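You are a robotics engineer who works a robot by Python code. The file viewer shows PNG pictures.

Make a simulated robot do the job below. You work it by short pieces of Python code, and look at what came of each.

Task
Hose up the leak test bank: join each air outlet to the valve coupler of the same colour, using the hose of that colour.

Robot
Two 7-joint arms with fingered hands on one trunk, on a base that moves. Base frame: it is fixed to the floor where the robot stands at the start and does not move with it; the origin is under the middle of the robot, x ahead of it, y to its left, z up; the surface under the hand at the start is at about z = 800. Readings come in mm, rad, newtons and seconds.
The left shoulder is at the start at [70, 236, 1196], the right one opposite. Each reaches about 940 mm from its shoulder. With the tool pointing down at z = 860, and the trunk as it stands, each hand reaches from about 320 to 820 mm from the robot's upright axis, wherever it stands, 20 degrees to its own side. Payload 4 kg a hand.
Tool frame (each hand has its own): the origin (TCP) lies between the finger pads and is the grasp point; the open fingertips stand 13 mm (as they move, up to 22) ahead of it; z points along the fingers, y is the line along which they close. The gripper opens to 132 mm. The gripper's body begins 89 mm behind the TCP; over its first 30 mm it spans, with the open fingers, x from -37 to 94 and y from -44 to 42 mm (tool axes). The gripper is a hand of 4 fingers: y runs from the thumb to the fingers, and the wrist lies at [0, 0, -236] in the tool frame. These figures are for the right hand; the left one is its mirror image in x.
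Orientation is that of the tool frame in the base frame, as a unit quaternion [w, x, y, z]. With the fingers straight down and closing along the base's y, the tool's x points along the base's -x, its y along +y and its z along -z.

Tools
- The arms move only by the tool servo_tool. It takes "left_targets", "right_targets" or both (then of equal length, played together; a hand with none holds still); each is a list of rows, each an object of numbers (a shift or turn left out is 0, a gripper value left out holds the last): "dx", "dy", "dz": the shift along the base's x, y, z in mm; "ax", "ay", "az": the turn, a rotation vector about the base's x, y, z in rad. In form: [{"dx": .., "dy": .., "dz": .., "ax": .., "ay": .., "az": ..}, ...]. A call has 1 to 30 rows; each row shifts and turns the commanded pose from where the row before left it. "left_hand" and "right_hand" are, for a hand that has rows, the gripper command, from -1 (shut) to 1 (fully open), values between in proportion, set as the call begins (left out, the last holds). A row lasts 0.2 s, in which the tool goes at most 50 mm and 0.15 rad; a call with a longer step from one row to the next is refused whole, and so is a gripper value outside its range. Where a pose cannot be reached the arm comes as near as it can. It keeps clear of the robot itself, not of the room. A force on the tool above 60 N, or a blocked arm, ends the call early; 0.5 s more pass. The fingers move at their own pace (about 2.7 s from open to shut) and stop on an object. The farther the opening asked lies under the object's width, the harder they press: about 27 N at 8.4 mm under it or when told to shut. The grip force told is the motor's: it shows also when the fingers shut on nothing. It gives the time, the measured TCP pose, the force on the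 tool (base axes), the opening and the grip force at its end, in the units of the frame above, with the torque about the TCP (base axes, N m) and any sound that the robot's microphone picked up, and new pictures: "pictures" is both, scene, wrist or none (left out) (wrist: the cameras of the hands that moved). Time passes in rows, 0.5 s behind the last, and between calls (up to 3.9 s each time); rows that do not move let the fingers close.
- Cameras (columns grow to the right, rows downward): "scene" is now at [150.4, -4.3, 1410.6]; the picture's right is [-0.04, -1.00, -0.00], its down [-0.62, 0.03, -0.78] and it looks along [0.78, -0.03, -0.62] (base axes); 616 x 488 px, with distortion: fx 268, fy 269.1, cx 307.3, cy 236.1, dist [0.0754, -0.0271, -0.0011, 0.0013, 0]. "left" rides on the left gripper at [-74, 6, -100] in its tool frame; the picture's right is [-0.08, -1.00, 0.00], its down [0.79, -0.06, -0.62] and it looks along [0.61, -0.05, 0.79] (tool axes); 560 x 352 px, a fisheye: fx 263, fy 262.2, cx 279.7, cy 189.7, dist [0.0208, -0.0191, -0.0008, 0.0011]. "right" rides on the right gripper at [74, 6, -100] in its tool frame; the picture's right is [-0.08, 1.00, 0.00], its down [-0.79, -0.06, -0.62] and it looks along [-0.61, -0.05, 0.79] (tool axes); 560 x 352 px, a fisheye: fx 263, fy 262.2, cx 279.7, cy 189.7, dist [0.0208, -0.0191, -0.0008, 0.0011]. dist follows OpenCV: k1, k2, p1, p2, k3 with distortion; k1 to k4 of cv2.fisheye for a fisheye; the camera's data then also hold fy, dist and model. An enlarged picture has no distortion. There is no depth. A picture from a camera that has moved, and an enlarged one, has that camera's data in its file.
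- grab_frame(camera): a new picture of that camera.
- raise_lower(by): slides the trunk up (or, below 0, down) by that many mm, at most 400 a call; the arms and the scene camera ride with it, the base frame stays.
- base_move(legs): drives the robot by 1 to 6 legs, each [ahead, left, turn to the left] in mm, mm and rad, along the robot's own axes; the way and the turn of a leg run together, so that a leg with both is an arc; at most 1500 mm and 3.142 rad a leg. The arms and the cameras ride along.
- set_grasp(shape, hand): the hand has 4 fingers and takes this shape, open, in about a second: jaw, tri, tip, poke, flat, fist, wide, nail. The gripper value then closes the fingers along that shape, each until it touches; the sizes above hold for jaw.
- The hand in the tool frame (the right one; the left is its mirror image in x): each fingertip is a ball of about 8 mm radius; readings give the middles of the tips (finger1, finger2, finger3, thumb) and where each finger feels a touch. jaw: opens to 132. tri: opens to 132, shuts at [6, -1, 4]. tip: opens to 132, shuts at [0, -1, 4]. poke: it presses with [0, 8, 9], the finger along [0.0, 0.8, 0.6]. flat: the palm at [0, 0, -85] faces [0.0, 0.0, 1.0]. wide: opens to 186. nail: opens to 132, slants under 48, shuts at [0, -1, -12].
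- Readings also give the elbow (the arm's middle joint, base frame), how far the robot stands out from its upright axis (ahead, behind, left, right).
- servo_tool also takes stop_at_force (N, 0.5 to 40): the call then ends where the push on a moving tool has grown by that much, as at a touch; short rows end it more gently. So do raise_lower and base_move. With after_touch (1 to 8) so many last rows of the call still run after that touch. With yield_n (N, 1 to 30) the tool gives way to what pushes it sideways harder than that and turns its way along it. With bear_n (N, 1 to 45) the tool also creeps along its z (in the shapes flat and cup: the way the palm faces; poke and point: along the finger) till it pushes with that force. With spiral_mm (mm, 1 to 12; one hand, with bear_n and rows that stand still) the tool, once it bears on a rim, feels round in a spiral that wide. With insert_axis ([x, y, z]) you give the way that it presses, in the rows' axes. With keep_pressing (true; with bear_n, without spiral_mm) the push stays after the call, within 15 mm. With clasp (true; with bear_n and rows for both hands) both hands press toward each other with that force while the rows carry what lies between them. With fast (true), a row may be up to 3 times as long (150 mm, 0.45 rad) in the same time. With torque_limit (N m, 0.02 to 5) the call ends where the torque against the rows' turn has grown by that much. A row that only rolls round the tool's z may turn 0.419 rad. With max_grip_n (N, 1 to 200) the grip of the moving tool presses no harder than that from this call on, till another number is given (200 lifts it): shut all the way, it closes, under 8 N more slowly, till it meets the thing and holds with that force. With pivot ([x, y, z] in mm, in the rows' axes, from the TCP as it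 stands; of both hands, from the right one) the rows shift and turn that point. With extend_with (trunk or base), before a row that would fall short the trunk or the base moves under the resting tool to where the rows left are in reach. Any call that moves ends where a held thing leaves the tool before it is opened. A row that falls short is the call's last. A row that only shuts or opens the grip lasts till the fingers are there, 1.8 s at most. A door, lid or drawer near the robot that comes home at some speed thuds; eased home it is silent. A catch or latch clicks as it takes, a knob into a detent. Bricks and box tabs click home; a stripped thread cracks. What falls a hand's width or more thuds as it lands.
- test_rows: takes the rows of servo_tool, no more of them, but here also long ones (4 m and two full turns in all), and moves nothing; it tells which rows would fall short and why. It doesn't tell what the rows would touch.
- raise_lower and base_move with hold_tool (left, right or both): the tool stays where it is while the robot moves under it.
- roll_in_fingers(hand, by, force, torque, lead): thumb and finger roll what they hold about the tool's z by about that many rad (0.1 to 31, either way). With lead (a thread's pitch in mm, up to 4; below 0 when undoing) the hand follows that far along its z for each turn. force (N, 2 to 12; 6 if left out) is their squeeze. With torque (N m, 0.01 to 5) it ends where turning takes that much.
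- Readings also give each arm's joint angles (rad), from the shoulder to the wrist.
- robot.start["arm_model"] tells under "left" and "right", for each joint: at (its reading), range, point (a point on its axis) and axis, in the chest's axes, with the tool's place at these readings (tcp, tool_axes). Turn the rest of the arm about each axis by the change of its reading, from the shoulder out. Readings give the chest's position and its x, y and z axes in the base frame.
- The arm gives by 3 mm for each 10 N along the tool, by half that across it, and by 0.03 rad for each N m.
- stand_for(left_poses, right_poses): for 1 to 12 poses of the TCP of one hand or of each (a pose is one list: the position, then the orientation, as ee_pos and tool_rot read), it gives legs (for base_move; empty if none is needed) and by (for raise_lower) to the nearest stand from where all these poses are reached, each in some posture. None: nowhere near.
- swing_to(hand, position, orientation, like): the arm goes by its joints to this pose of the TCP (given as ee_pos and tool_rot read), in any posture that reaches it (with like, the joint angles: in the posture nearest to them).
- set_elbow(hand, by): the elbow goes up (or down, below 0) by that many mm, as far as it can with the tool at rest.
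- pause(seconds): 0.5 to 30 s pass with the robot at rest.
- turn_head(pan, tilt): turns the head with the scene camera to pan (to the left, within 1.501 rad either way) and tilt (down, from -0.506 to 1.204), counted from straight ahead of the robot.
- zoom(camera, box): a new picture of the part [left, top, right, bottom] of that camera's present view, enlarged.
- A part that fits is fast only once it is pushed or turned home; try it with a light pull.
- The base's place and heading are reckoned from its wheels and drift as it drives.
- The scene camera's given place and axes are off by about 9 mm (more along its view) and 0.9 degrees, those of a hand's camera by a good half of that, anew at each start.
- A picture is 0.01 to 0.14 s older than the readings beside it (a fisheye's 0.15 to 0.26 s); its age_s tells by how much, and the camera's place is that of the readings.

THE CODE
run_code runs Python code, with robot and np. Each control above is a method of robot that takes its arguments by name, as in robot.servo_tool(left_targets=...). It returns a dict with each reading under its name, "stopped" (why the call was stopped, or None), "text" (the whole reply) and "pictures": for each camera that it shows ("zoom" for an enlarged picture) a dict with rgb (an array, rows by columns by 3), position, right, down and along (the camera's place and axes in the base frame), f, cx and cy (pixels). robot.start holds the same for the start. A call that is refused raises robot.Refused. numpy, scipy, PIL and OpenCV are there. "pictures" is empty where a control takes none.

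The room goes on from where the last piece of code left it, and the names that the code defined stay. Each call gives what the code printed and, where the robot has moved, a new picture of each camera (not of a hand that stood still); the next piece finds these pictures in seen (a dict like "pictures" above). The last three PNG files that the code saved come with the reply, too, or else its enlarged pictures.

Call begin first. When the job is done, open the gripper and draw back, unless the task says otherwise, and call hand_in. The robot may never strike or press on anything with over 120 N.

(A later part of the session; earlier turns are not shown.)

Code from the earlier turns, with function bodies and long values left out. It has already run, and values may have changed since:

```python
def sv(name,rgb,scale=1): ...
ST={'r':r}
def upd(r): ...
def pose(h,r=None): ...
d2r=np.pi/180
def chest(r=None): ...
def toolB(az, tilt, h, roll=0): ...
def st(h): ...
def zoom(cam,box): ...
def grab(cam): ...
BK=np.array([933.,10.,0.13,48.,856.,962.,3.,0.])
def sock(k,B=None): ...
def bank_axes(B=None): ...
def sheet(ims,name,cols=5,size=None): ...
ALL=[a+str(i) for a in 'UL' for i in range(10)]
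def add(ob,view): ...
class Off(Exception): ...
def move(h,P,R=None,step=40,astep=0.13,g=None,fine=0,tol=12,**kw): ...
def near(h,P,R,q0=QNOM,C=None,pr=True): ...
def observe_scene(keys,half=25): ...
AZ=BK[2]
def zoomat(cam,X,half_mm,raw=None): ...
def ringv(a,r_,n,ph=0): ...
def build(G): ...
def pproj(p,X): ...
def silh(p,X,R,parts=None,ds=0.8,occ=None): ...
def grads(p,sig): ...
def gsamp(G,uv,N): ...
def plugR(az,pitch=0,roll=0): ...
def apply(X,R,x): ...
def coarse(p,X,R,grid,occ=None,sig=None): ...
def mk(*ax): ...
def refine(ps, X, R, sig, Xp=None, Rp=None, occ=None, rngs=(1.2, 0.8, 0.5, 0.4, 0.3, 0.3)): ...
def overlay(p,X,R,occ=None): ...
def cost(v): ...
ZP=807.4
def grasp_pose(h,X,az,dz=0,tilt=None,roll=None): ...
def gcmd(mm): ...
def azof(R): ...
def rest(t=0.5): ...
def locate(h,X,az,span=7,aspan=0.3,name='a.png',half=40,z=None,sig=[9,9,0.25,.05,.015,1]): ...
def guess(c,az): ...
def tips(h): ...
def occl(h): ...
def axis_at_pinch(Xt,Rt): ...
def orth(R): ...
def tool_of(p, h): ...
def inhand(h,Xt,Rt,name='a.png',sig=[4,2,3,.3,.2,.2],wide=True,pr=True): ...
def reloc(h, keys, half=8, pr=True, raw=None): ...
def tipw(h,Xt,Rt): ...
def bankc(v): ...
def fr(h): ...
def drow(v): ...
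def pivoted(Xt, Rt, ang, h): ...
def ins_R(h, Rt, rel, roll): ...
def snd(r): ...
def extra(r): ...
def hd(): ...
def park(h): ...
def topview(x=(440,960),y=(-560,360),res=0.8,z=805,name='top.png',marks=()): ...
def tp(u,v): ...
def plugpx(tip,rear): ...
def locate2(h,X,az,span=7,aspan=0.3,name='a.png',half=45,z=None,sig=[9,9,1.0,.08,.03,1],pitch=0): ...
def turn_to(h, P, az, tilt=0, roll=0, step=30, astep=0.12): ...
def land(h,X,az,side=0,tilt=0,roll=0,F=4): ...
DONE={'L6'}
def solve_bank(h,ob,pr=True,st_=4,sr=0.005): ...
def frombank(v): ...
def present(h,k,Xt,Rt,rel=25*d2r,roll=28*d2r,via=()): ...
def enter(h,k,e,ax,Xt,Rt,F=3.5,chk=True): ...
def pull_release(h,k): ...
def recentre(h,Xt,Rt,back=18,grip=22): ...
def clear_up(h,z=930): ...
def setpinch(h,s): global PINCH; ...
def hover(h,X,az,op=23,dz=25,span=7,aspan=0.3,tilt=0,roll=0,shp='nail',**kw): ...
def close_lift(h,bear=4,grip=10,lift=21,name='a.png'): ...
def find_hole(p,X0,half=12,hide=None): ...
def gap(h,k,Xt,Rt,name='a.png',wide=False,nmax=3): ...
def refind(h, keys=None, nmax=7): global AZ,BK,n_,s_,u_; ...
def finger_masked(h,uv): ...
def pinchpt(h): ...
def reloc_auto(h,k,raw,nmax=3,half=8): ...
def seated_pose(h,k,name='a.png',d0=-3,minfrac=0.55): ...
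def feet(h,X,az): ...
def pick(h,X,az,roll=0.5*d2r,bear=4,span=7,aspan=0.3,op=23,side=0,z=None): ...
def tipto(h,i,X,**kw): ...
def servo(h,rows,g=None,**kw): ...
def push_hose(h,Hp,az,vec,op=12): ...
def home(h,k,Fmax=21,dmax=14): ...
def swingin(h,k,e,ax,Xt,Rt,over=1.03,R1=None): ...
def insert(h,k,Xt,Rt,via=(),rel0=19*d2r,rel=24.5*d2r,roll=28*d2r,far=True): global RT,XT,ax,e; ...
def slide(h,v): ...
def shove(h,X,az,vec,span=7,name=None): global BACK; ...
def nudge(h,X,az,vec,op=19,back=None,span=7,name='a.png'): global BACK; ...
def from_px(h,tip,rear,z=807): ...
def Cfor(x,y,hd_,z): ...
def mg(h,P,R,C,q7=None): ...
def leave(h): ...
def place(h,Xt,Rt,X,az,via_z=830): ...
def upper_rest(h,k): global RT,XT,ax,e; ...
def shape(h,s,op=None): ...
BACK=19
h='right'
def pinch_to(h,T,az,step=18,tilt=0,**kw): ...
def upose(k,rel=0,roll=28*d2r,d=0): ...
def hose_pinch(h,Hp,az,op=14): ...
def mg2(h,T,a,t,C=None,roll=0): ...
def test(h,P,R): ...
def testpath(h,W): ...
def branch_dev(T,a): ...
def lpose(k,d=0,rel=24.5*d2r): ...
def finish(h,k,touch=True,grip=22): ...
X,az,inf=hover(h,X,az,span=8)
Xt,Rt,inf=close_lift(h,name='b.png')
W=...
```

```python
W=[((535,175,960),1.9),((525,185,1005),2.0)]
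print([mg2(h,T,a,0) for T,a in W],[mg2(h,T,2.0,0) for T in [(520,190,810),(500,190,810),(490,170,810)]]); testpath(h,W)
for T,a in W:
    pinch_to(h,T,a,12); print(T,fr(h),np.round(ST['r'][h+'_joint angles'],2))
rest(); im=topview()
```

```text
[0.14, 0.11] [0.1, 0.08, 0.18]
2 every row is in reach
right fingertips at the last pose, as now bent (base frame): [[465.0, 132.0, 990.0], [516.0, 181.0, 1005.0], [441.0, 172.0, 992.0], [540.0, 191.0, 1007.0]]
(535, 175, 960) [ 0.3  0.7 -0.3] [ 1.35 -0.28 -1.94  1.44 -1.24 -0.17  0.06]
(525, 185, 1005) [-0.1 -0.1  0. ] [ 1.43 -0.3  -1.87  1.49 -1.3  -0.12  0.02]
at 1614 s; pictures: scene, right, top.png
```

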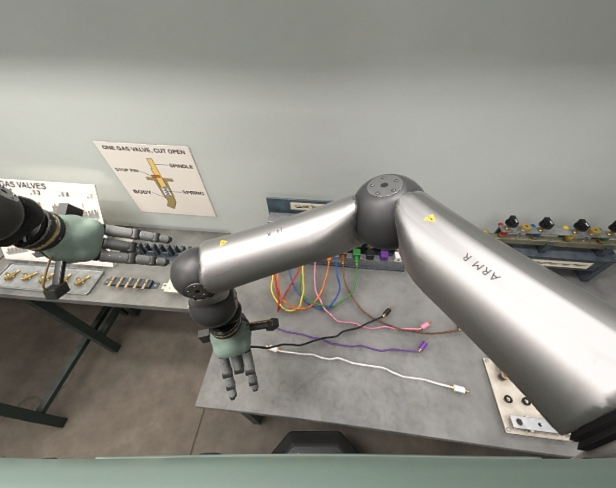

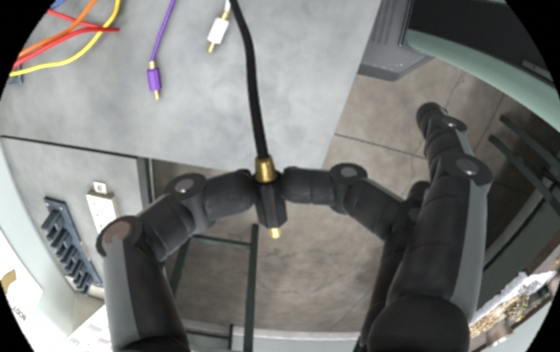

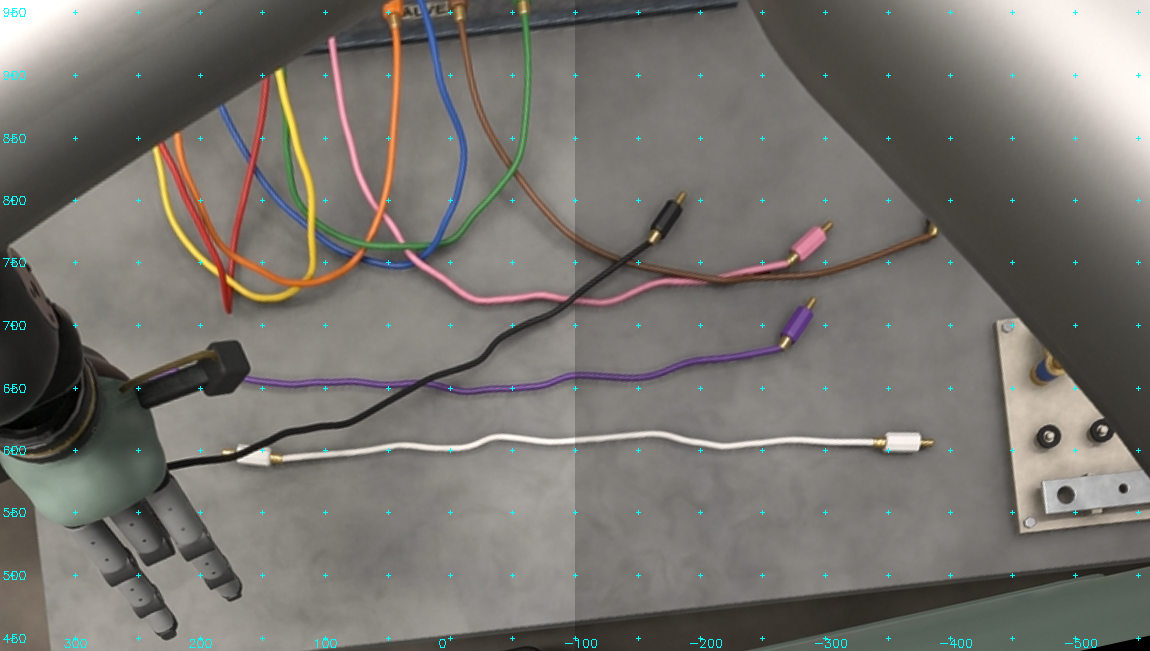

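```python
pinch_to(h,(522,180,870),2.0,18)
place(h,Xt,Rt,np.array([515,197,ZP]),2.0)
pinch_to(h,(560,120,930),1.5,30); pinch_to(h,(720,-200,1000),-0.3,35); move(h,[800,-330,1020],toolB(0,15*d2r,h)); rest()
im=topview()
```

```text
laid down, finger z 814.5
at 1630 s; pictures: scene, right, top.png
```

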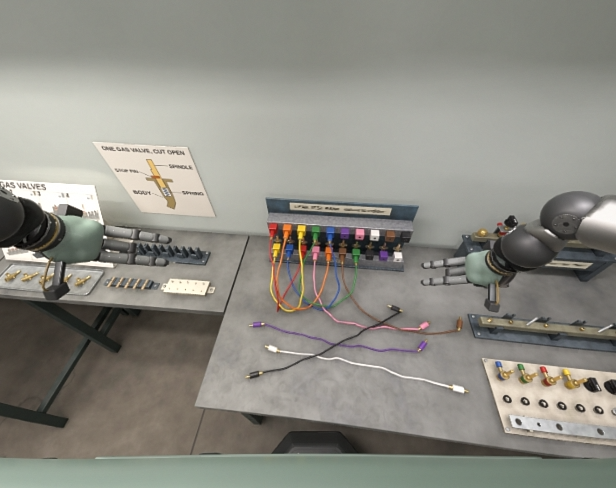

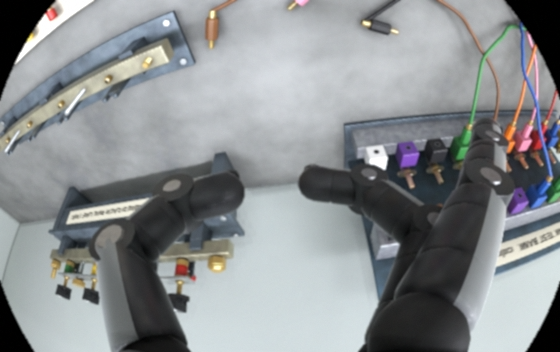

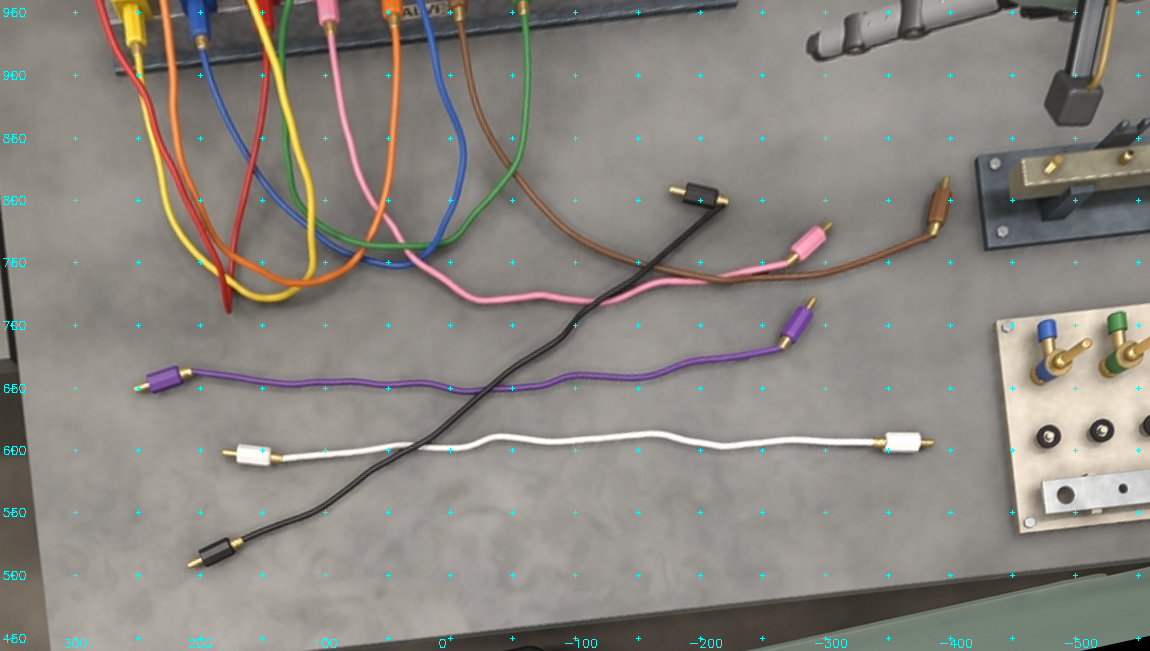

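```python
X,az=plugpx((670,189),(729,201)); print(X,az)
move(h,[800,-230,930],toolB(0.8,0,h),step=35)
X,az,inf=hover(h,X,az,op=19,shp='tip',span=8); st(h)
```

```text
[ 806.172 -188.919  807.4  ] 1.370143449475012
plug [ 807.3 -186.4  805.8] az 1.355 pitch 0.053 {'rms': 0.073, 'frac': 0.93, 'n': 226} moved [ 1.1  2.5 -1.6]
right [799.5, -209.4, 840.1] F [-0.1, -0.5, -0.1] T [0.0, 0.02, 0.03] open 20.4 grip 0.1 q [1.304, 0.597, -2.121, 1.312, -0.845, -0.051, -0.394] el [667.5, -373.0, 1345.7]
at 1640 s; pictures: scene, right, a.png
```

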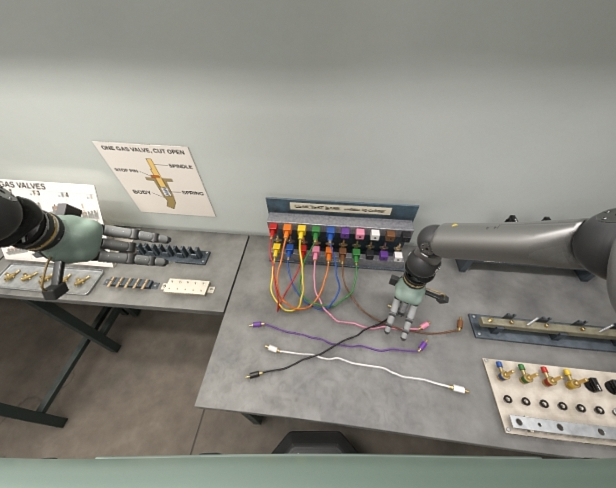

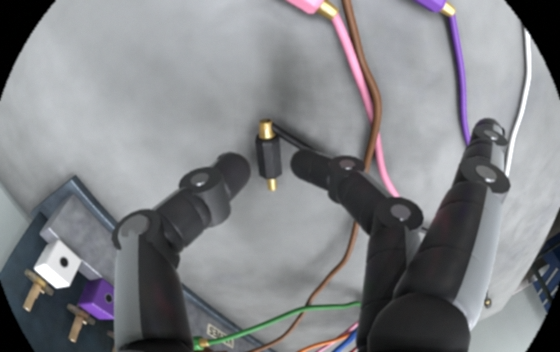

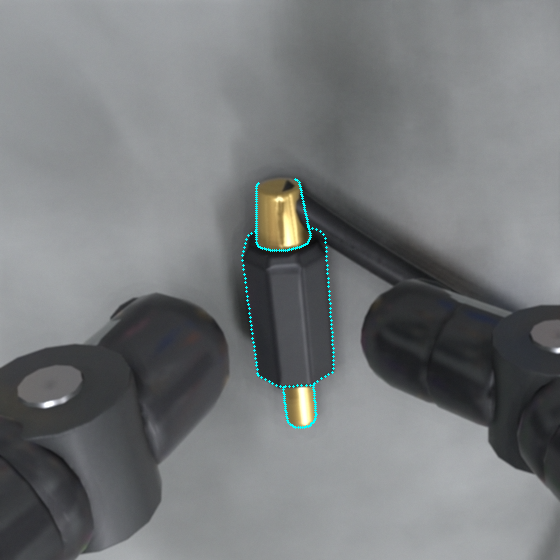

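```python
def swivel(h,X,az,daz,back=4,about=35,name='a.png'):
    global BACK
    b=BACK; BACK=back
    try: land(h,X,az)
    finally: BACK=b
    servo(h,[{}]*2,g=gcmd(17)); F=np.r_[X[:2],ZP]-about*np.array([np.cos(az),np.sin(az),0]); nn=int(abs(daz)/0.11)+1
    r=servo(h,[dict(az=daz/nn)]*nn+[{}],pivot=[float(v) for v in F-pose(h)[0]]); print('swivelled',fr(h))
    servo(h,[{}]*2,g=gcmd(22)); servo(h,[dict(dz=11)]*2+[{}])
    a2=az+daz; X2,R_,inf=locate2(h,F+about*np.array([np.cos(a2),np.sin(a2),0]),a2,span=9,aspan=0.6,name=name); return X2,a2+(azof(R_)-a2+np.pi)%(2*np.pi)-np.pi
X,az=swivel(h,X,az,-1.4); print(feet(h,X,az))
```

```text
landed: tips z [826.9 810.  828.1 811. ] [None, [-2.8, 16.2, 14.0], None, [-3.0, -20.9, 14.4]]
swivelled [0.1 1.2 1.1]
plug [ 835.9 -225.2  806.5] az -0.168 pitch 0.042 {'rms': 0.069, 'frac': 0.9, 'n': 233} moved [ 1.2 -3.1 -0.9]
[array([ 857., -125.]), array([ 812., -118.])]
at 1650 s; pictures: scene, right, a.png
```

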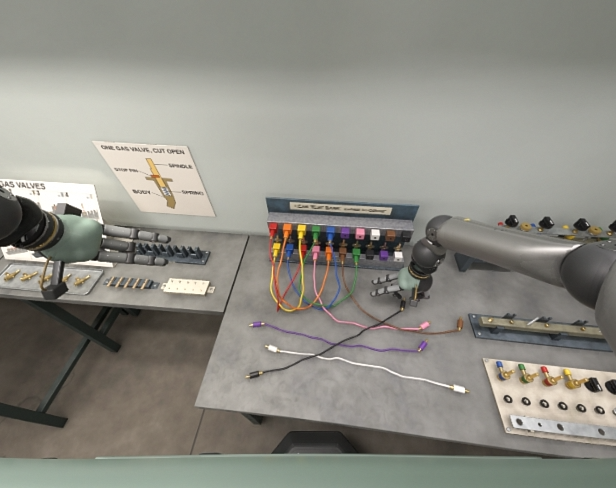

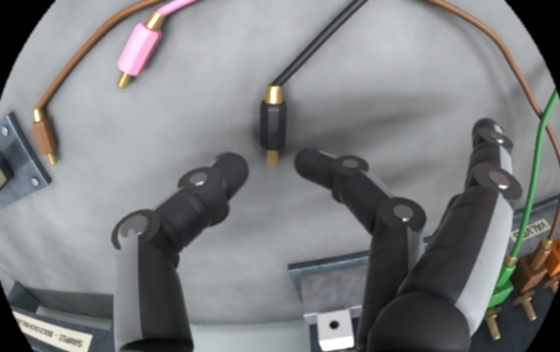

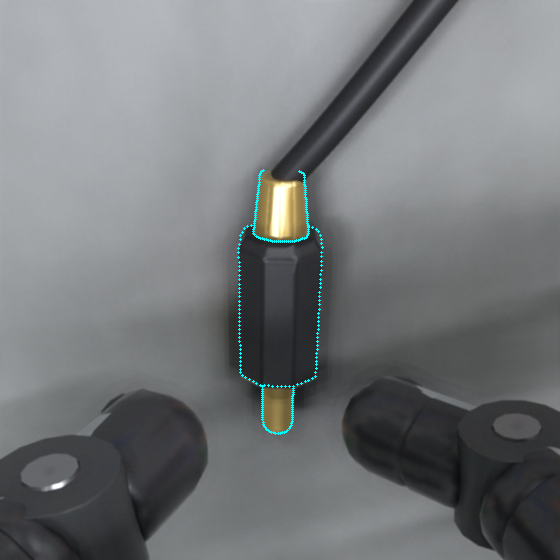

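```python
def present(h,k,Xt,Rt,rel=25*d2r,roll=28*d2r,via=(),d0=70):
    n,s,u=bank_axes()
    for P,az in via: turn_to(h,P,az,step=25)
    Ri,df=ins_R(h,Rt,rel,roll); tt=Xt+Rt[:,0]*13.3
    move(h,sock(k)-n*d0+u*(25 if k[0]=='L' else 5)-Ri@tt,Ri,step=22,astep=0.1); rest()
    Xt,Rt,inf=inhand(h,Xt,Rt,None)
    if inf['frac']<0.6: raise Off('plug not seen well')
    Ri,df=ins_R(h,Rt,rel,roll); tt=Xt+Rt[:,0]*13.3
    move(h,sock(k)-n*25-Ri@tt,Ri,step=15)
    r=move(h,sock(k)-n*6-Ri@tt,Ri,step=6,fine=1); rest(); print('F',fr(h))
    return gap(h,k,Xt,Rt)
Xt,Rt,az=pick(h,X,az,span=5)
k='L7'
move(h,np.array([830,-205,880.]),toolB(0,10*d2r,h,20*d2r),step=15)
e,ax,XT,RT,inf=present(h,k,Xt,Rt,rel=19*d2r,roll=28*d2r,d0=50); st(h); print(ST['r'].get(h+'_touch'))
```

```text
plug [ 835.6 -224.6  808.2] az -0.165 pitch 0.028 {'rms': 0.064, 'frac': 0.91, 'n': 212} moved [-0.4  0.6  0.8]
landed: tips z [809.5 807.5 807.8 809.9] [None, None, None, [-0.2, -19.7, -2.5]]
closed 10.6 4.7 tips z [806.6 809.2 806.9 810.4]
lifted 9.6 10.1
in hand tip [-32.2  -0.8 -10.4] axis [-1.     0.007 -0.027] pinch [-18.8   0.9   2. ] {'rms': 0.064, 'frac': 0.92, 'n': 172} | world az -0.152 pitch 0.026
in hand tip [-33.   -0.8  -9.7] axis [-0.999  0.01  -0.043] pinch [-19.6   1.2   3.2] {'rms': 0.085, 'frac': 0.88, 'n': 177} | world az -0.069 pitch 0.320
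F [-0.2  0.6 -0.7]
tip-hole [-5.9 -0.1  0.5] axis [ 0.93 -0.18  0.33] pinch [-19.6   1.2   3.2] fit 0.91 holes L7 L8 [-0.2 -2.3 -0.1]
right [913.9, -93.9, 845.0] F [-0.3, 0.6, -0.7] T [0.0, -0.03, 0.07] open 9.5 grip 9.7 q [0.951, 0.599, -1.552, 1.037, -0.494, 0.024, 0.494] el [628.9, -380.7, 1260.3]
[None, [0.2, 6.0, -10.7], None, [0.0, -8.6, -12.7]]
at 1674 s; pictures: scene, right, b.png, a.png
```

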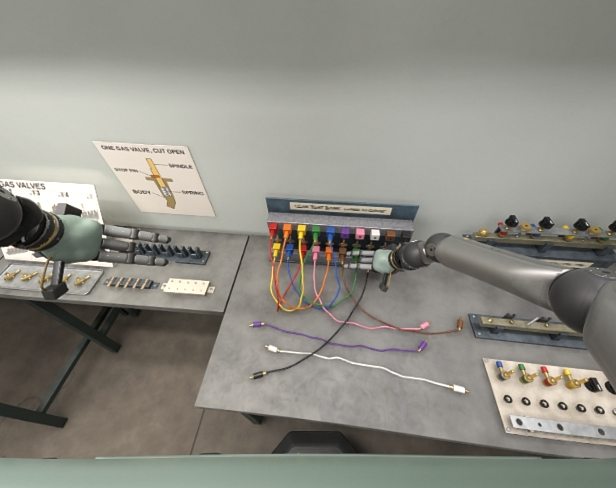

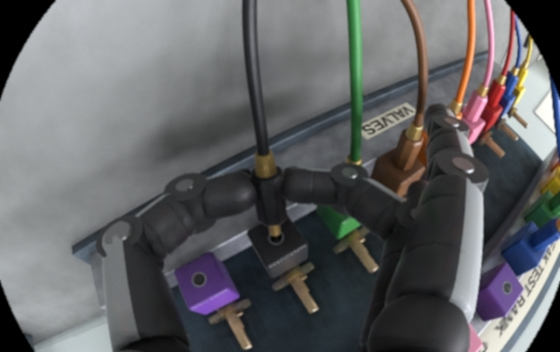

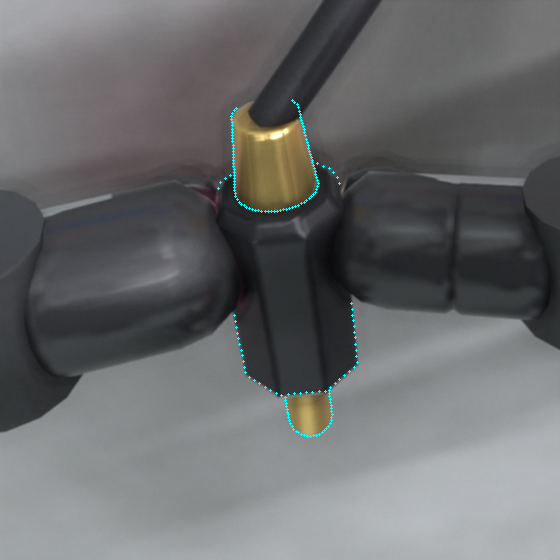

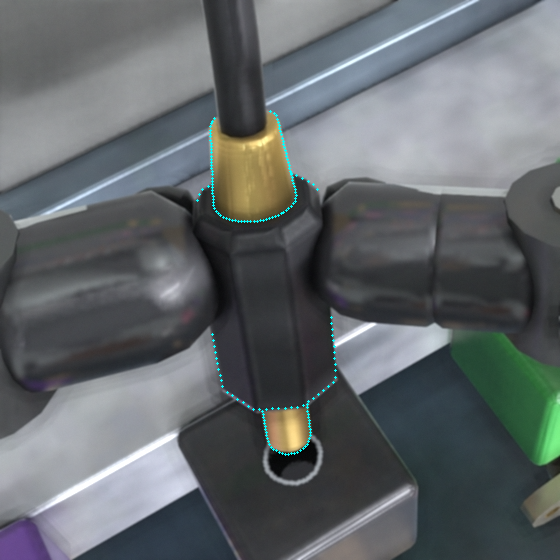

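```python
def lower_rest(h,k):
    global e,ax,XT,RT
    if np.hypot(e[1],e[2])>6: raise Off('large offset')
    e,ax,XT,RT,inf=enter(h,k,e,ax,XT,RT)
    if e[0]<1.7 or np.hypot(e[1],e[2])>2.6: raise Off('pin not in the mouth')
    swingin(h,k,np.array([e[0],0.4*e[1],0.4*e[2]]),ax,XT,RT,R1=ins_R(h,RT,24.5*d2r,28*d2r)[0])
    return finish(h,k)
ok=lower_rest(h,k); print(ok,DONE)
```

```text
advanced [10.3 -0.1  0.9] F [-1.1  1.2 -0.2] stopped
tip-hole [ 4.3 -0.2  0.3] axis [ 0.92 -0.16  0.35] pinch [-19.6   1.1   3.4] fit 0.93 holes L8 [-0.2 -0.8  0.1]
swung [ 1.5 -7.  11.1] [-0.3  1.  -1.5] [-2.2  1.5 -0.5] 8.5
shoulder-face [-4.8 -0.2 -0.4] axis [ 1.    0.01 -0.06] fit 0.96 pinch [-20.2   1.    3.1]
['heard: snap']
push 0.5:3 -0.2:5 2.3:4 2.5:5 3.5:7 3.7:9 3.9:9 5.1:11 5.9:12 8.6:10* 9.7:13 9.8:14 open 8.5 SNAP
pull -0.4:-5.2 0.7:-2.7 0.5:-1.5 -0.7:0.2 -1.0:3.2
True {'L2', 'U3', 'L0', 'L6', 'U1', 'U2', 'U0', 'L5', 'L3', 'L1', 'L7', 'U4', 'L4'}
at 1707 s; pictures: scene, right, a.png
```

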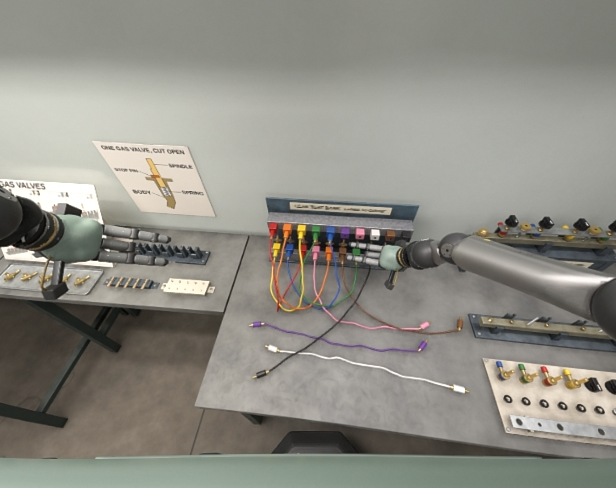

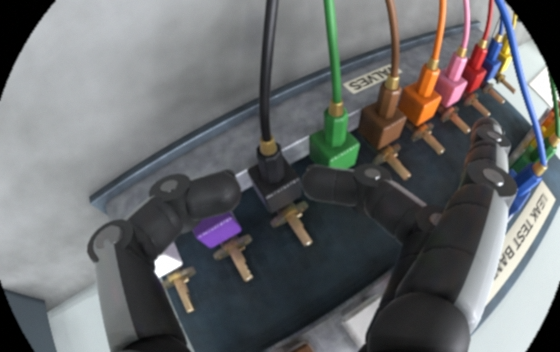

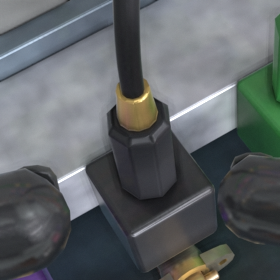

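```python
clear_up(h); move(h,[800,-330,1000],toolB(0,10*d2r,h),step=35); rest()
im=topview()
```

```text
at 1711 s; pictures: scene, right, top.png
```

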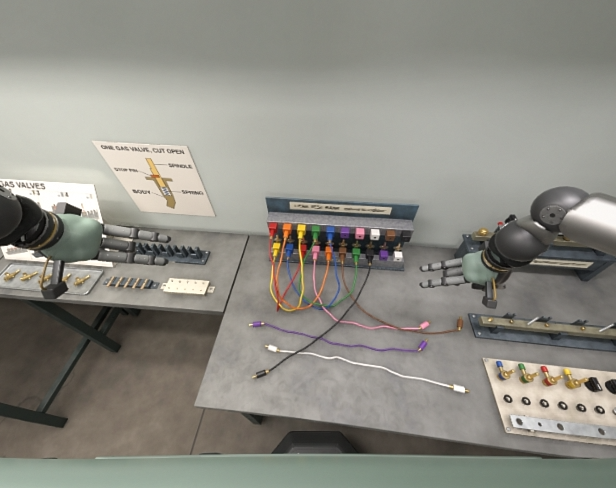

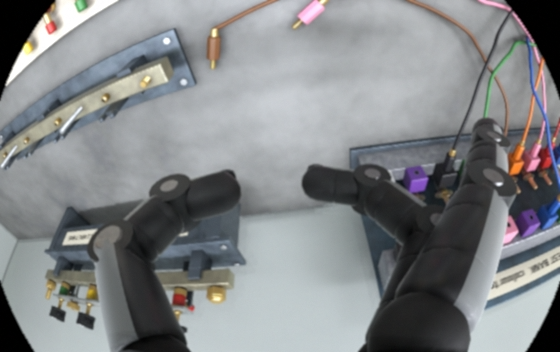

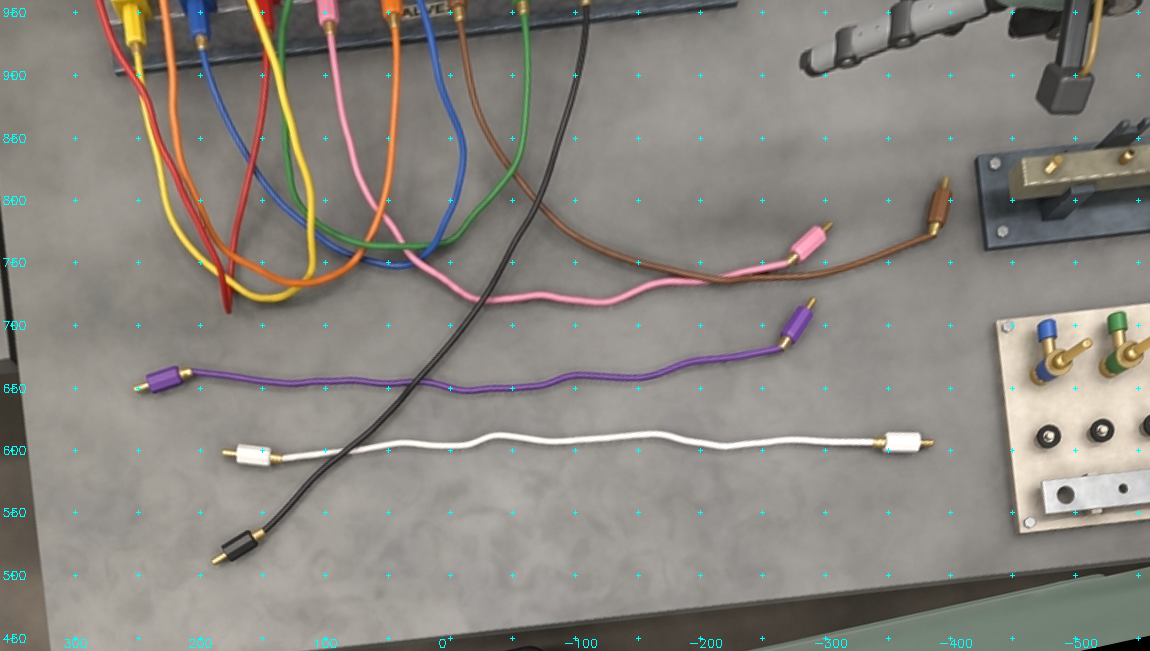

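```python
X,az=plugpx((815,299),(782,349)); print(X,az,feet(h,X,az))
X,az,inf=hover(h,X,az,span=8,roll=2*d2r); print(feet(h,X,az))
```

```text
[ 709.897 -284.804  807.4  ] -0.5833730069938555 [array([ 769., -202.]), array([ 731., -177.])]
plug [ 713.  -283.1  806.5] az -0.588 pitch 0.033 {'rms': 0.057, 'frac': 0.96, 'n': 220} moved [ 3.1  1.7 -0.9]
[array([ 773., -200.]), array([ 735., -175.])]
at 1716 s; pictures: scene, right, a.png
```

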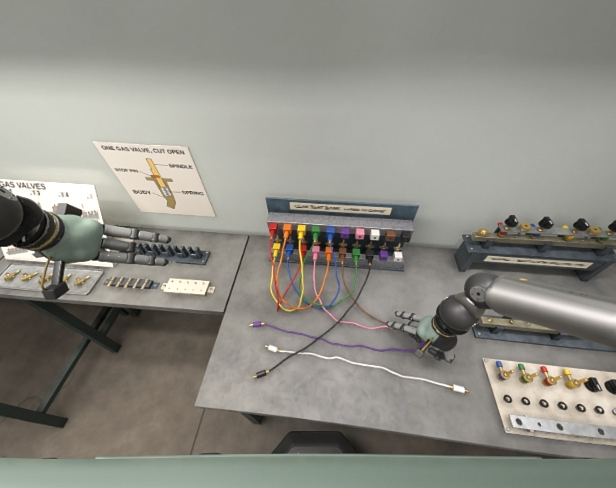

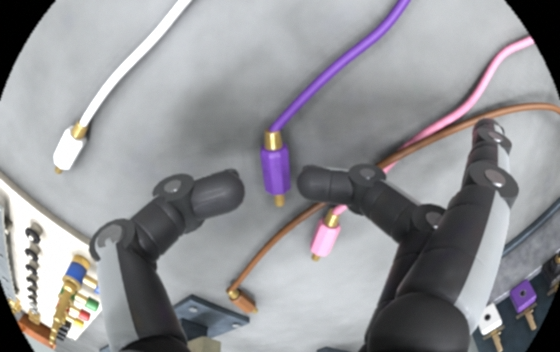

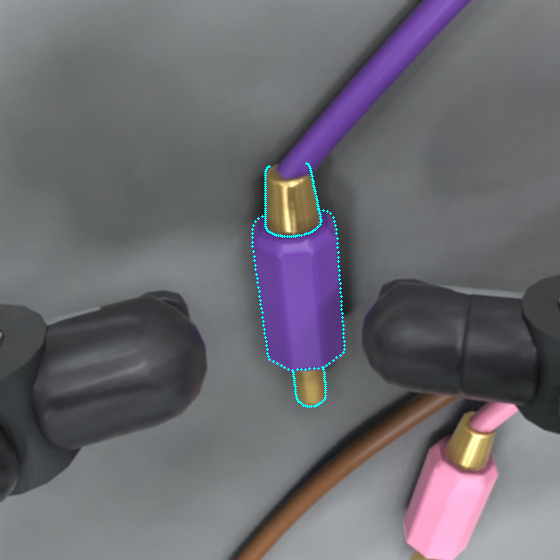

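```python
land(h,X,az,roll=2.5*d2r)
z=tips(h)[:,2]
if z[1]<810.8 and z[3]<811.5: Xt,Rt,inf=close_lift(h,name='b.png'); print(fr(h))
else: sv('a.png',grab(h)['rgb'],2)
```

```text
landed: tips z [815.1 809.8 814.  810.1] [None, None, None, [-0.3, -20.8, -3.4]]
closed 9.7 5.4 tips z [812.  810.4 808.6 810.3]
lifted 8.9 10.1
in hand tip [-33.6  -1.1 -10. ] axis [-0.999  0.011 -0.045] pinch [-20.2   1.3   3. ] {'rms': 0.082, 'frac': 0.9, 'n': 172} | world az -0.586 pitch 0.047
[ 0.  -0.5 -0.5]
at 1725 s; pictures: scene, right, b.png
```

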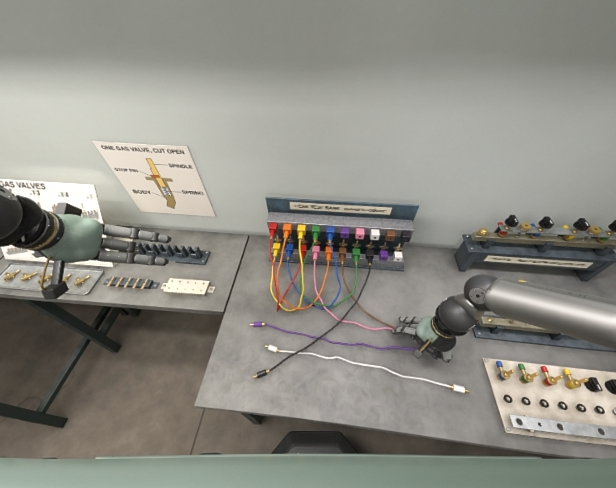

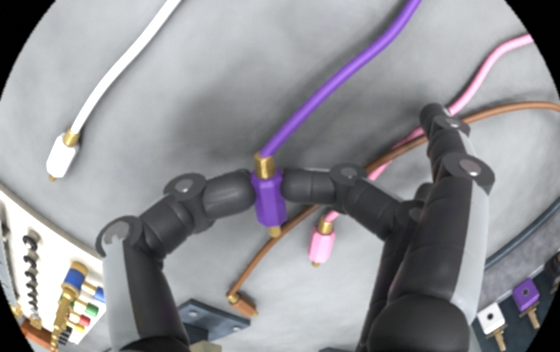

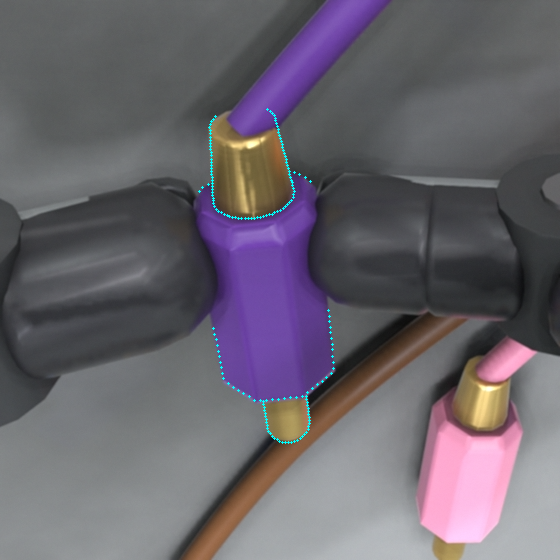

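```python
k='L8'
pinch_to(h,(705,-285,875),-0.5,15); move(h,np.array([800,-255,880.]),toolB(-0.1,8*d2r,h,14*d2r),step=18)
e,ax,XT,RT,inf=present(h,k,Xt,Rt,rel=19*d2r,roll=28*d2r,d0=50); st(h); print(ST['r'].get(h+'_touch'))
```

```text
in hand tip [-34.2  -1.3  -9.3] axis [-0.999  0.009 -0.049] pinch [-20.8   1.6   3.9] {'rms': 0.076, 'frac': 0.95, 'n': 177} | world az -0.077 pitch 0.327
F [-0.5 -0.1  0.1]
tip-hole [-8.3 -1.4 -0.2] axis [ 0.93 -0.18  0.33] pinch [-20.5   1.6   3.5] fit 0.87 holes L8 L9 [0.8 1.  1.1]
right [917.2, -143.3, 845.3] F [-0.5, -0.2, 0.1] T [-0.01, 0.01, -0.02] open 8.8 grip 10.3 q [0.925, 0.675, -1.515, 1.035, -0.511, 0.08, 0.436] el [619.0, -404.7, 1267.5]
[None, [0.1, 6.1, -11.1], None, [-0.7, -7.8, -13.2]]
at 1733 s; pictures: scene, right, a.png
```

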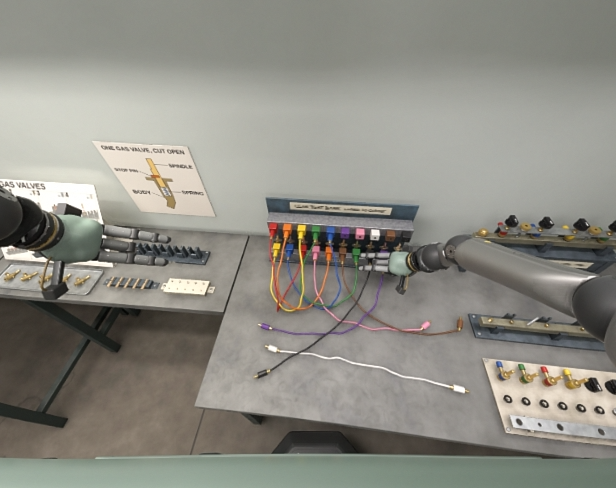

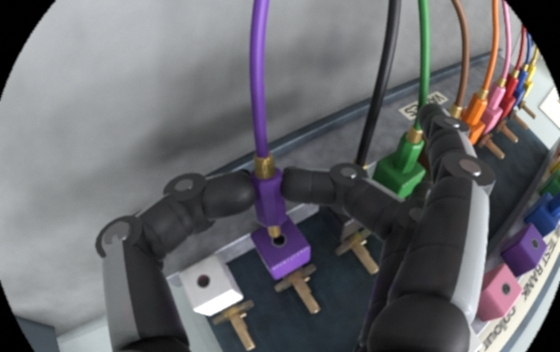

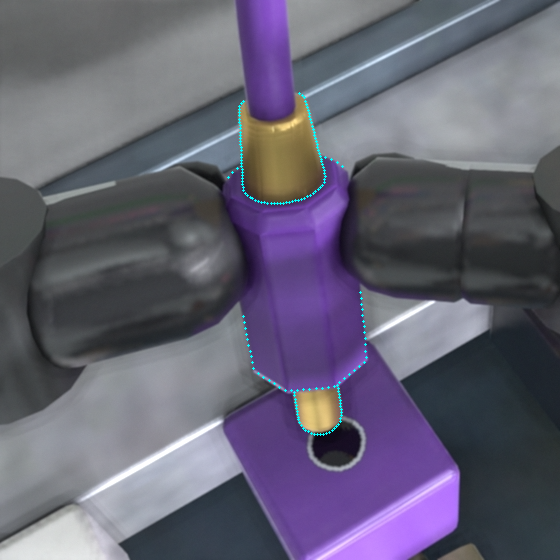

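```python
ok=lower_rest(h,k); print(ok,DONE)
```

```text
advanced [12.9 -1.  -0.5] F [-2.2 -0.7 -0.2] stopped
tip-hole [3.9 0.3 0.4] axis [ 0.92 -0.2   0.33] pinch [-20.7   1.7   3.9] fit 0.93 holes  [0. 0. 0.]
swung [ 3.  -6.1 13. ] [-1.2  0.8 -1.4] [-2.   0.2 -2. ] 8.4
shoulder-face [-4.   0.2 -1.3] axis [ 1.    0.01 -0.05] fit 0.94 pinch [-22.3   1.5   4. ]
['heard: snap']
push 0.3:5 2.1:5 2.3:6 1.6:7 3.4:9 3.8:11 3.7:12 4.0:12 7.9:11* 9.5:11 9.7:14 9.0:15 open 8.4 SNAP
pull -0.2:-7.2 -0.4:-4.7 -0.6:-3.5 -0.9:0.2 -0.9:0.8 -0.9:4.4
True {'L2', 'U3', 'L0', 'L6', 'U1', 'U2', 'U0', 'L5', 'L3', 'L1', 'L7', 'U4', 'L8', 'L4'}
at 1764 s; pictures: scene, right, a.png
```

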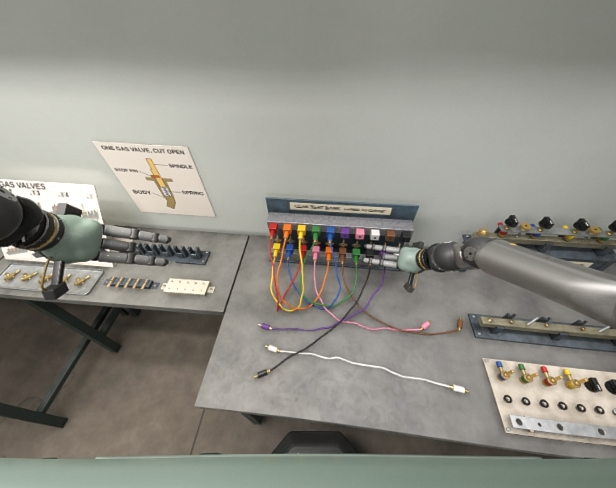

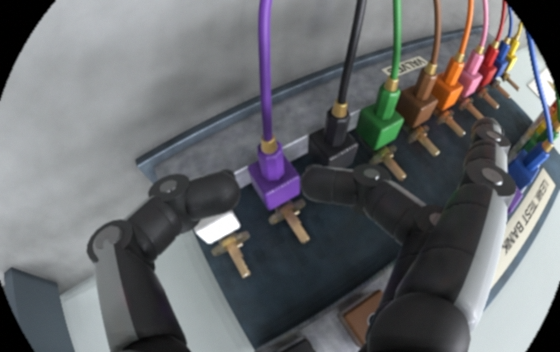

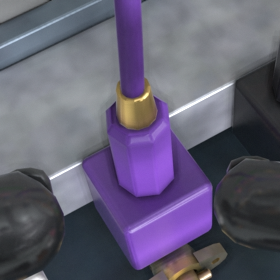

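```python
clear_up(h); move(h,[800,-330,1000],toolB(0,10*d2r,h),step=35); rest()
im=topview()
```

```text
at 1769 s; pictures: scene, right, top.png
```

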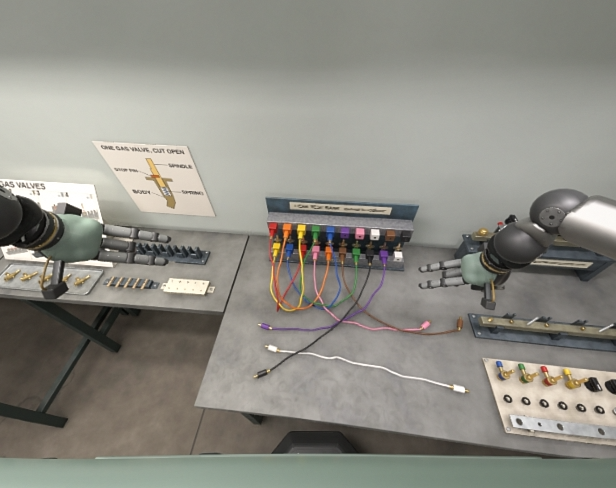

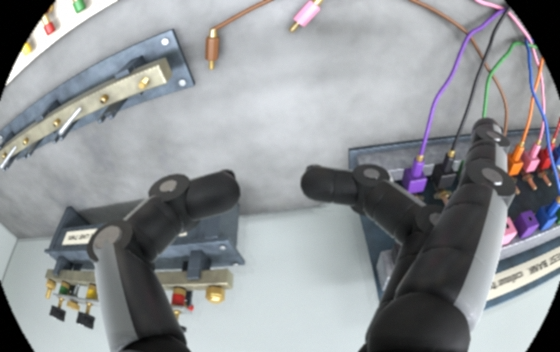

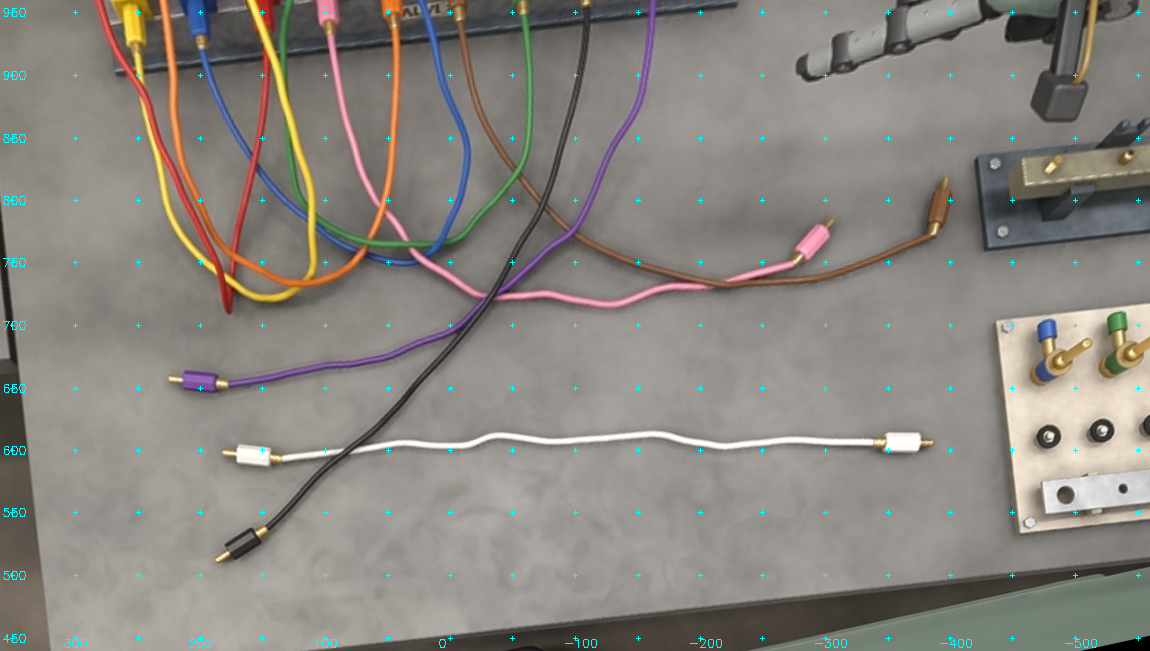

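```python
X,az=plugpx((168,379),(228,385)); print(X,az,feet(h,X,az))
for hd_ in (0.217,0.35):
  for z in (1350,1430):
    Cc=Cfor(229.4,-46.3,hd_,z); print(hd_,z,round(mg(h,*grasp_pose(h,X,az,0,0,0),Cc),2),round(mg(h,*grasp_pose(h,X,az,80,0,0),Cc),2))
print(chest()[0],ST['r']['robot x, y, heading'])
```

```text
[655.485 212.446 807.4  ] 1.4711276743037356 [array([554., 227.]), array([550., 181.])]
0.217 1350 0.11 0.14
0.217 1430 0.03 0.11
0.35 1350 0.27 0.29
0.35 1430 0.22 0.27
[ 232.8  -49.3 1438.3] [229.4, -46.3, 0.217]
at 1769 s; pictures: none, as the robot has not moved
```

```python
Xp,azp=X.copy(),az
move(h,[740,-260,1010],toolB(0.0,20*d2r,h),step=35)
r=upd(robot.base_move(legs=[[0,0,0.17]])); print(r['stopped'],hd(),chest()[0])
r=upd(robot.raise_lower(by=-30,hold_tool='right')); print(r['stopped'],chest()[0])
move(h,[800,-130,1000],toolB(AZ,25*d2r,h),step=30); rest()
B0=BK.copy(); dB=refind(h,[q for q in ALL if q not in DONE]); print(BK.round(3))
sv('a.png',grab(h)['rgb'])
```

```text
None 0.389 [ 232.9  -50.3 1439.9]
None [ 232.   -49.1 1410.5]
bank moved [ 0.162 -0.838  0.    -0.976] ['U7', 'U6', 'U9', 'U8', 'L9'] rms 0.04
[934.633  18.291   0.113  48.17  862.171 970.605  -0.006   0.034]
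at 1773 s; pictures: scene, right, left, a.png
```

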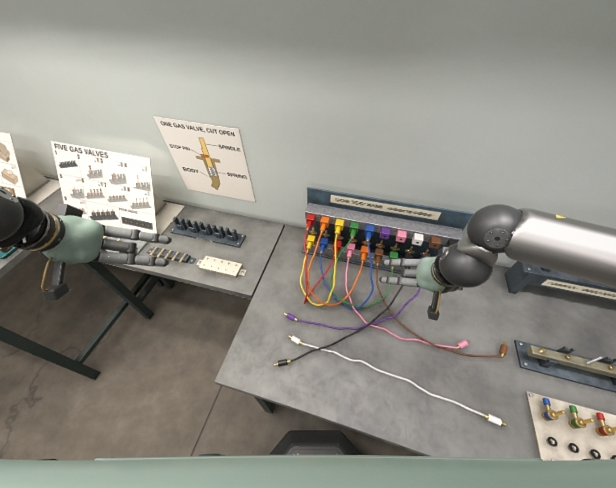

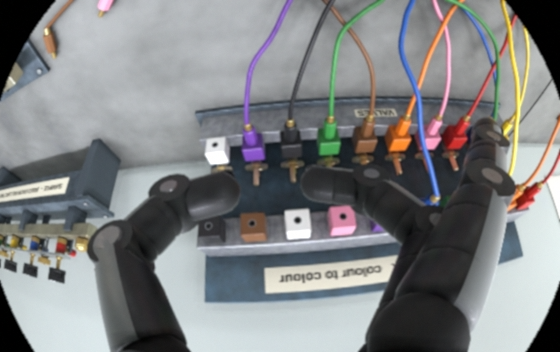

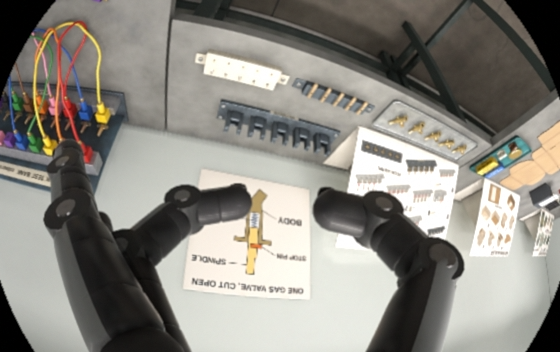

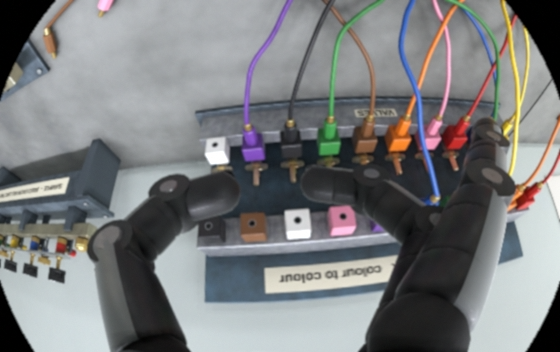

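```python
move(h,[660,-50,980],toolB(0.6,0,h),step=35); move(h,[630,170,930],toolB(1.45,0,h),step=35)
X,az,inf=hover(h,Xp,azp,span=8); print(feet(h,X,az),fr(h)); st(h)
```

```text
plug [656.6 211.1 807.2] az 1.474 pitch 0.037 {'rms': 0.054, 'frac': 0.98, 'n': 230} moved [ 1.1 -1.3 -0.2]
[array([555., 225.]), array([551., 179.])] [-0.1 -0.3  1.5]
right [649.7, 196.4, 825.2] F [-0.1, -0.3, 1.5] T [0.0, 0.0, -0.06] open 22.4 grip 0.0 q [1.272, -0.166, -2.117, 1.042, -0.997, -0.021, 0.202] el [647.1, -46.3, 1294.1]
at 1780 s; pictures: scene, right, a.png
```

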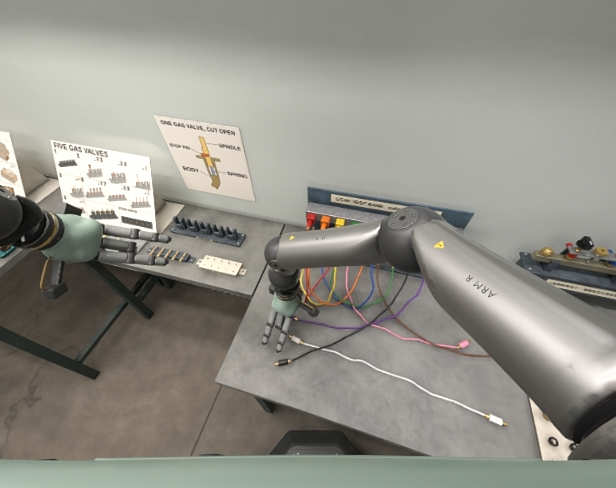

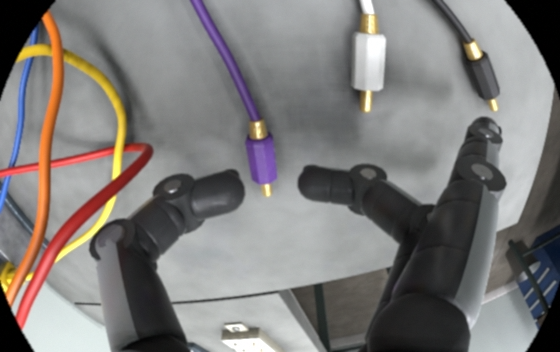

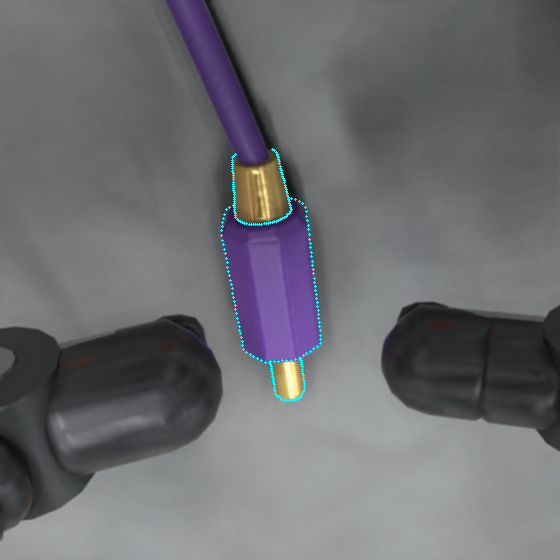

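```python
land(h,X,az,roll=0.5*d2r); Xt,Rt,inf=close_lift(h,name='b.png')
W=[((645,180,900),1.45),((655,120,990),1.1),((700,35,1020),0.5),((760,-15,1020),0.11)]
for T,a in W:
    pinch_to(h,T,a,18); print(T,fr(h))
rest(); sv('a.png',zoom('scene',[260,190,520,396])['rgb'],1.5)
```

```text
landed: tips z [808.3 808.7 809.4 810.5] [None, [0.5, 16.3, -3.0], None, [0.2, -20.5, -2.8]]
closed 10.4 4.7 tips z [807.2 808.5 807.5 809.5]
lifted 9.3 9.9
in hand tip [-34.3   1.6 -10.8] axis [-0.993  0.097 -0.066] pinch [-20.9   1.6   3. ] {'rms': 0.075, 'frac': 0.95, 'n': 182} | world az 1.575 pitch 0.065
(645, 180, 900) [0.6 0.3 0.5]
(655, 120, 990) [-0.3 -0.4 -2.1]
(700, 35, 1020) [ 0.   0.1 -0.5]
(760, -15, 1020) [-0.  -0.2 -0.8]
at 1797 s; pictures: scene, right, b.png, a.png
```

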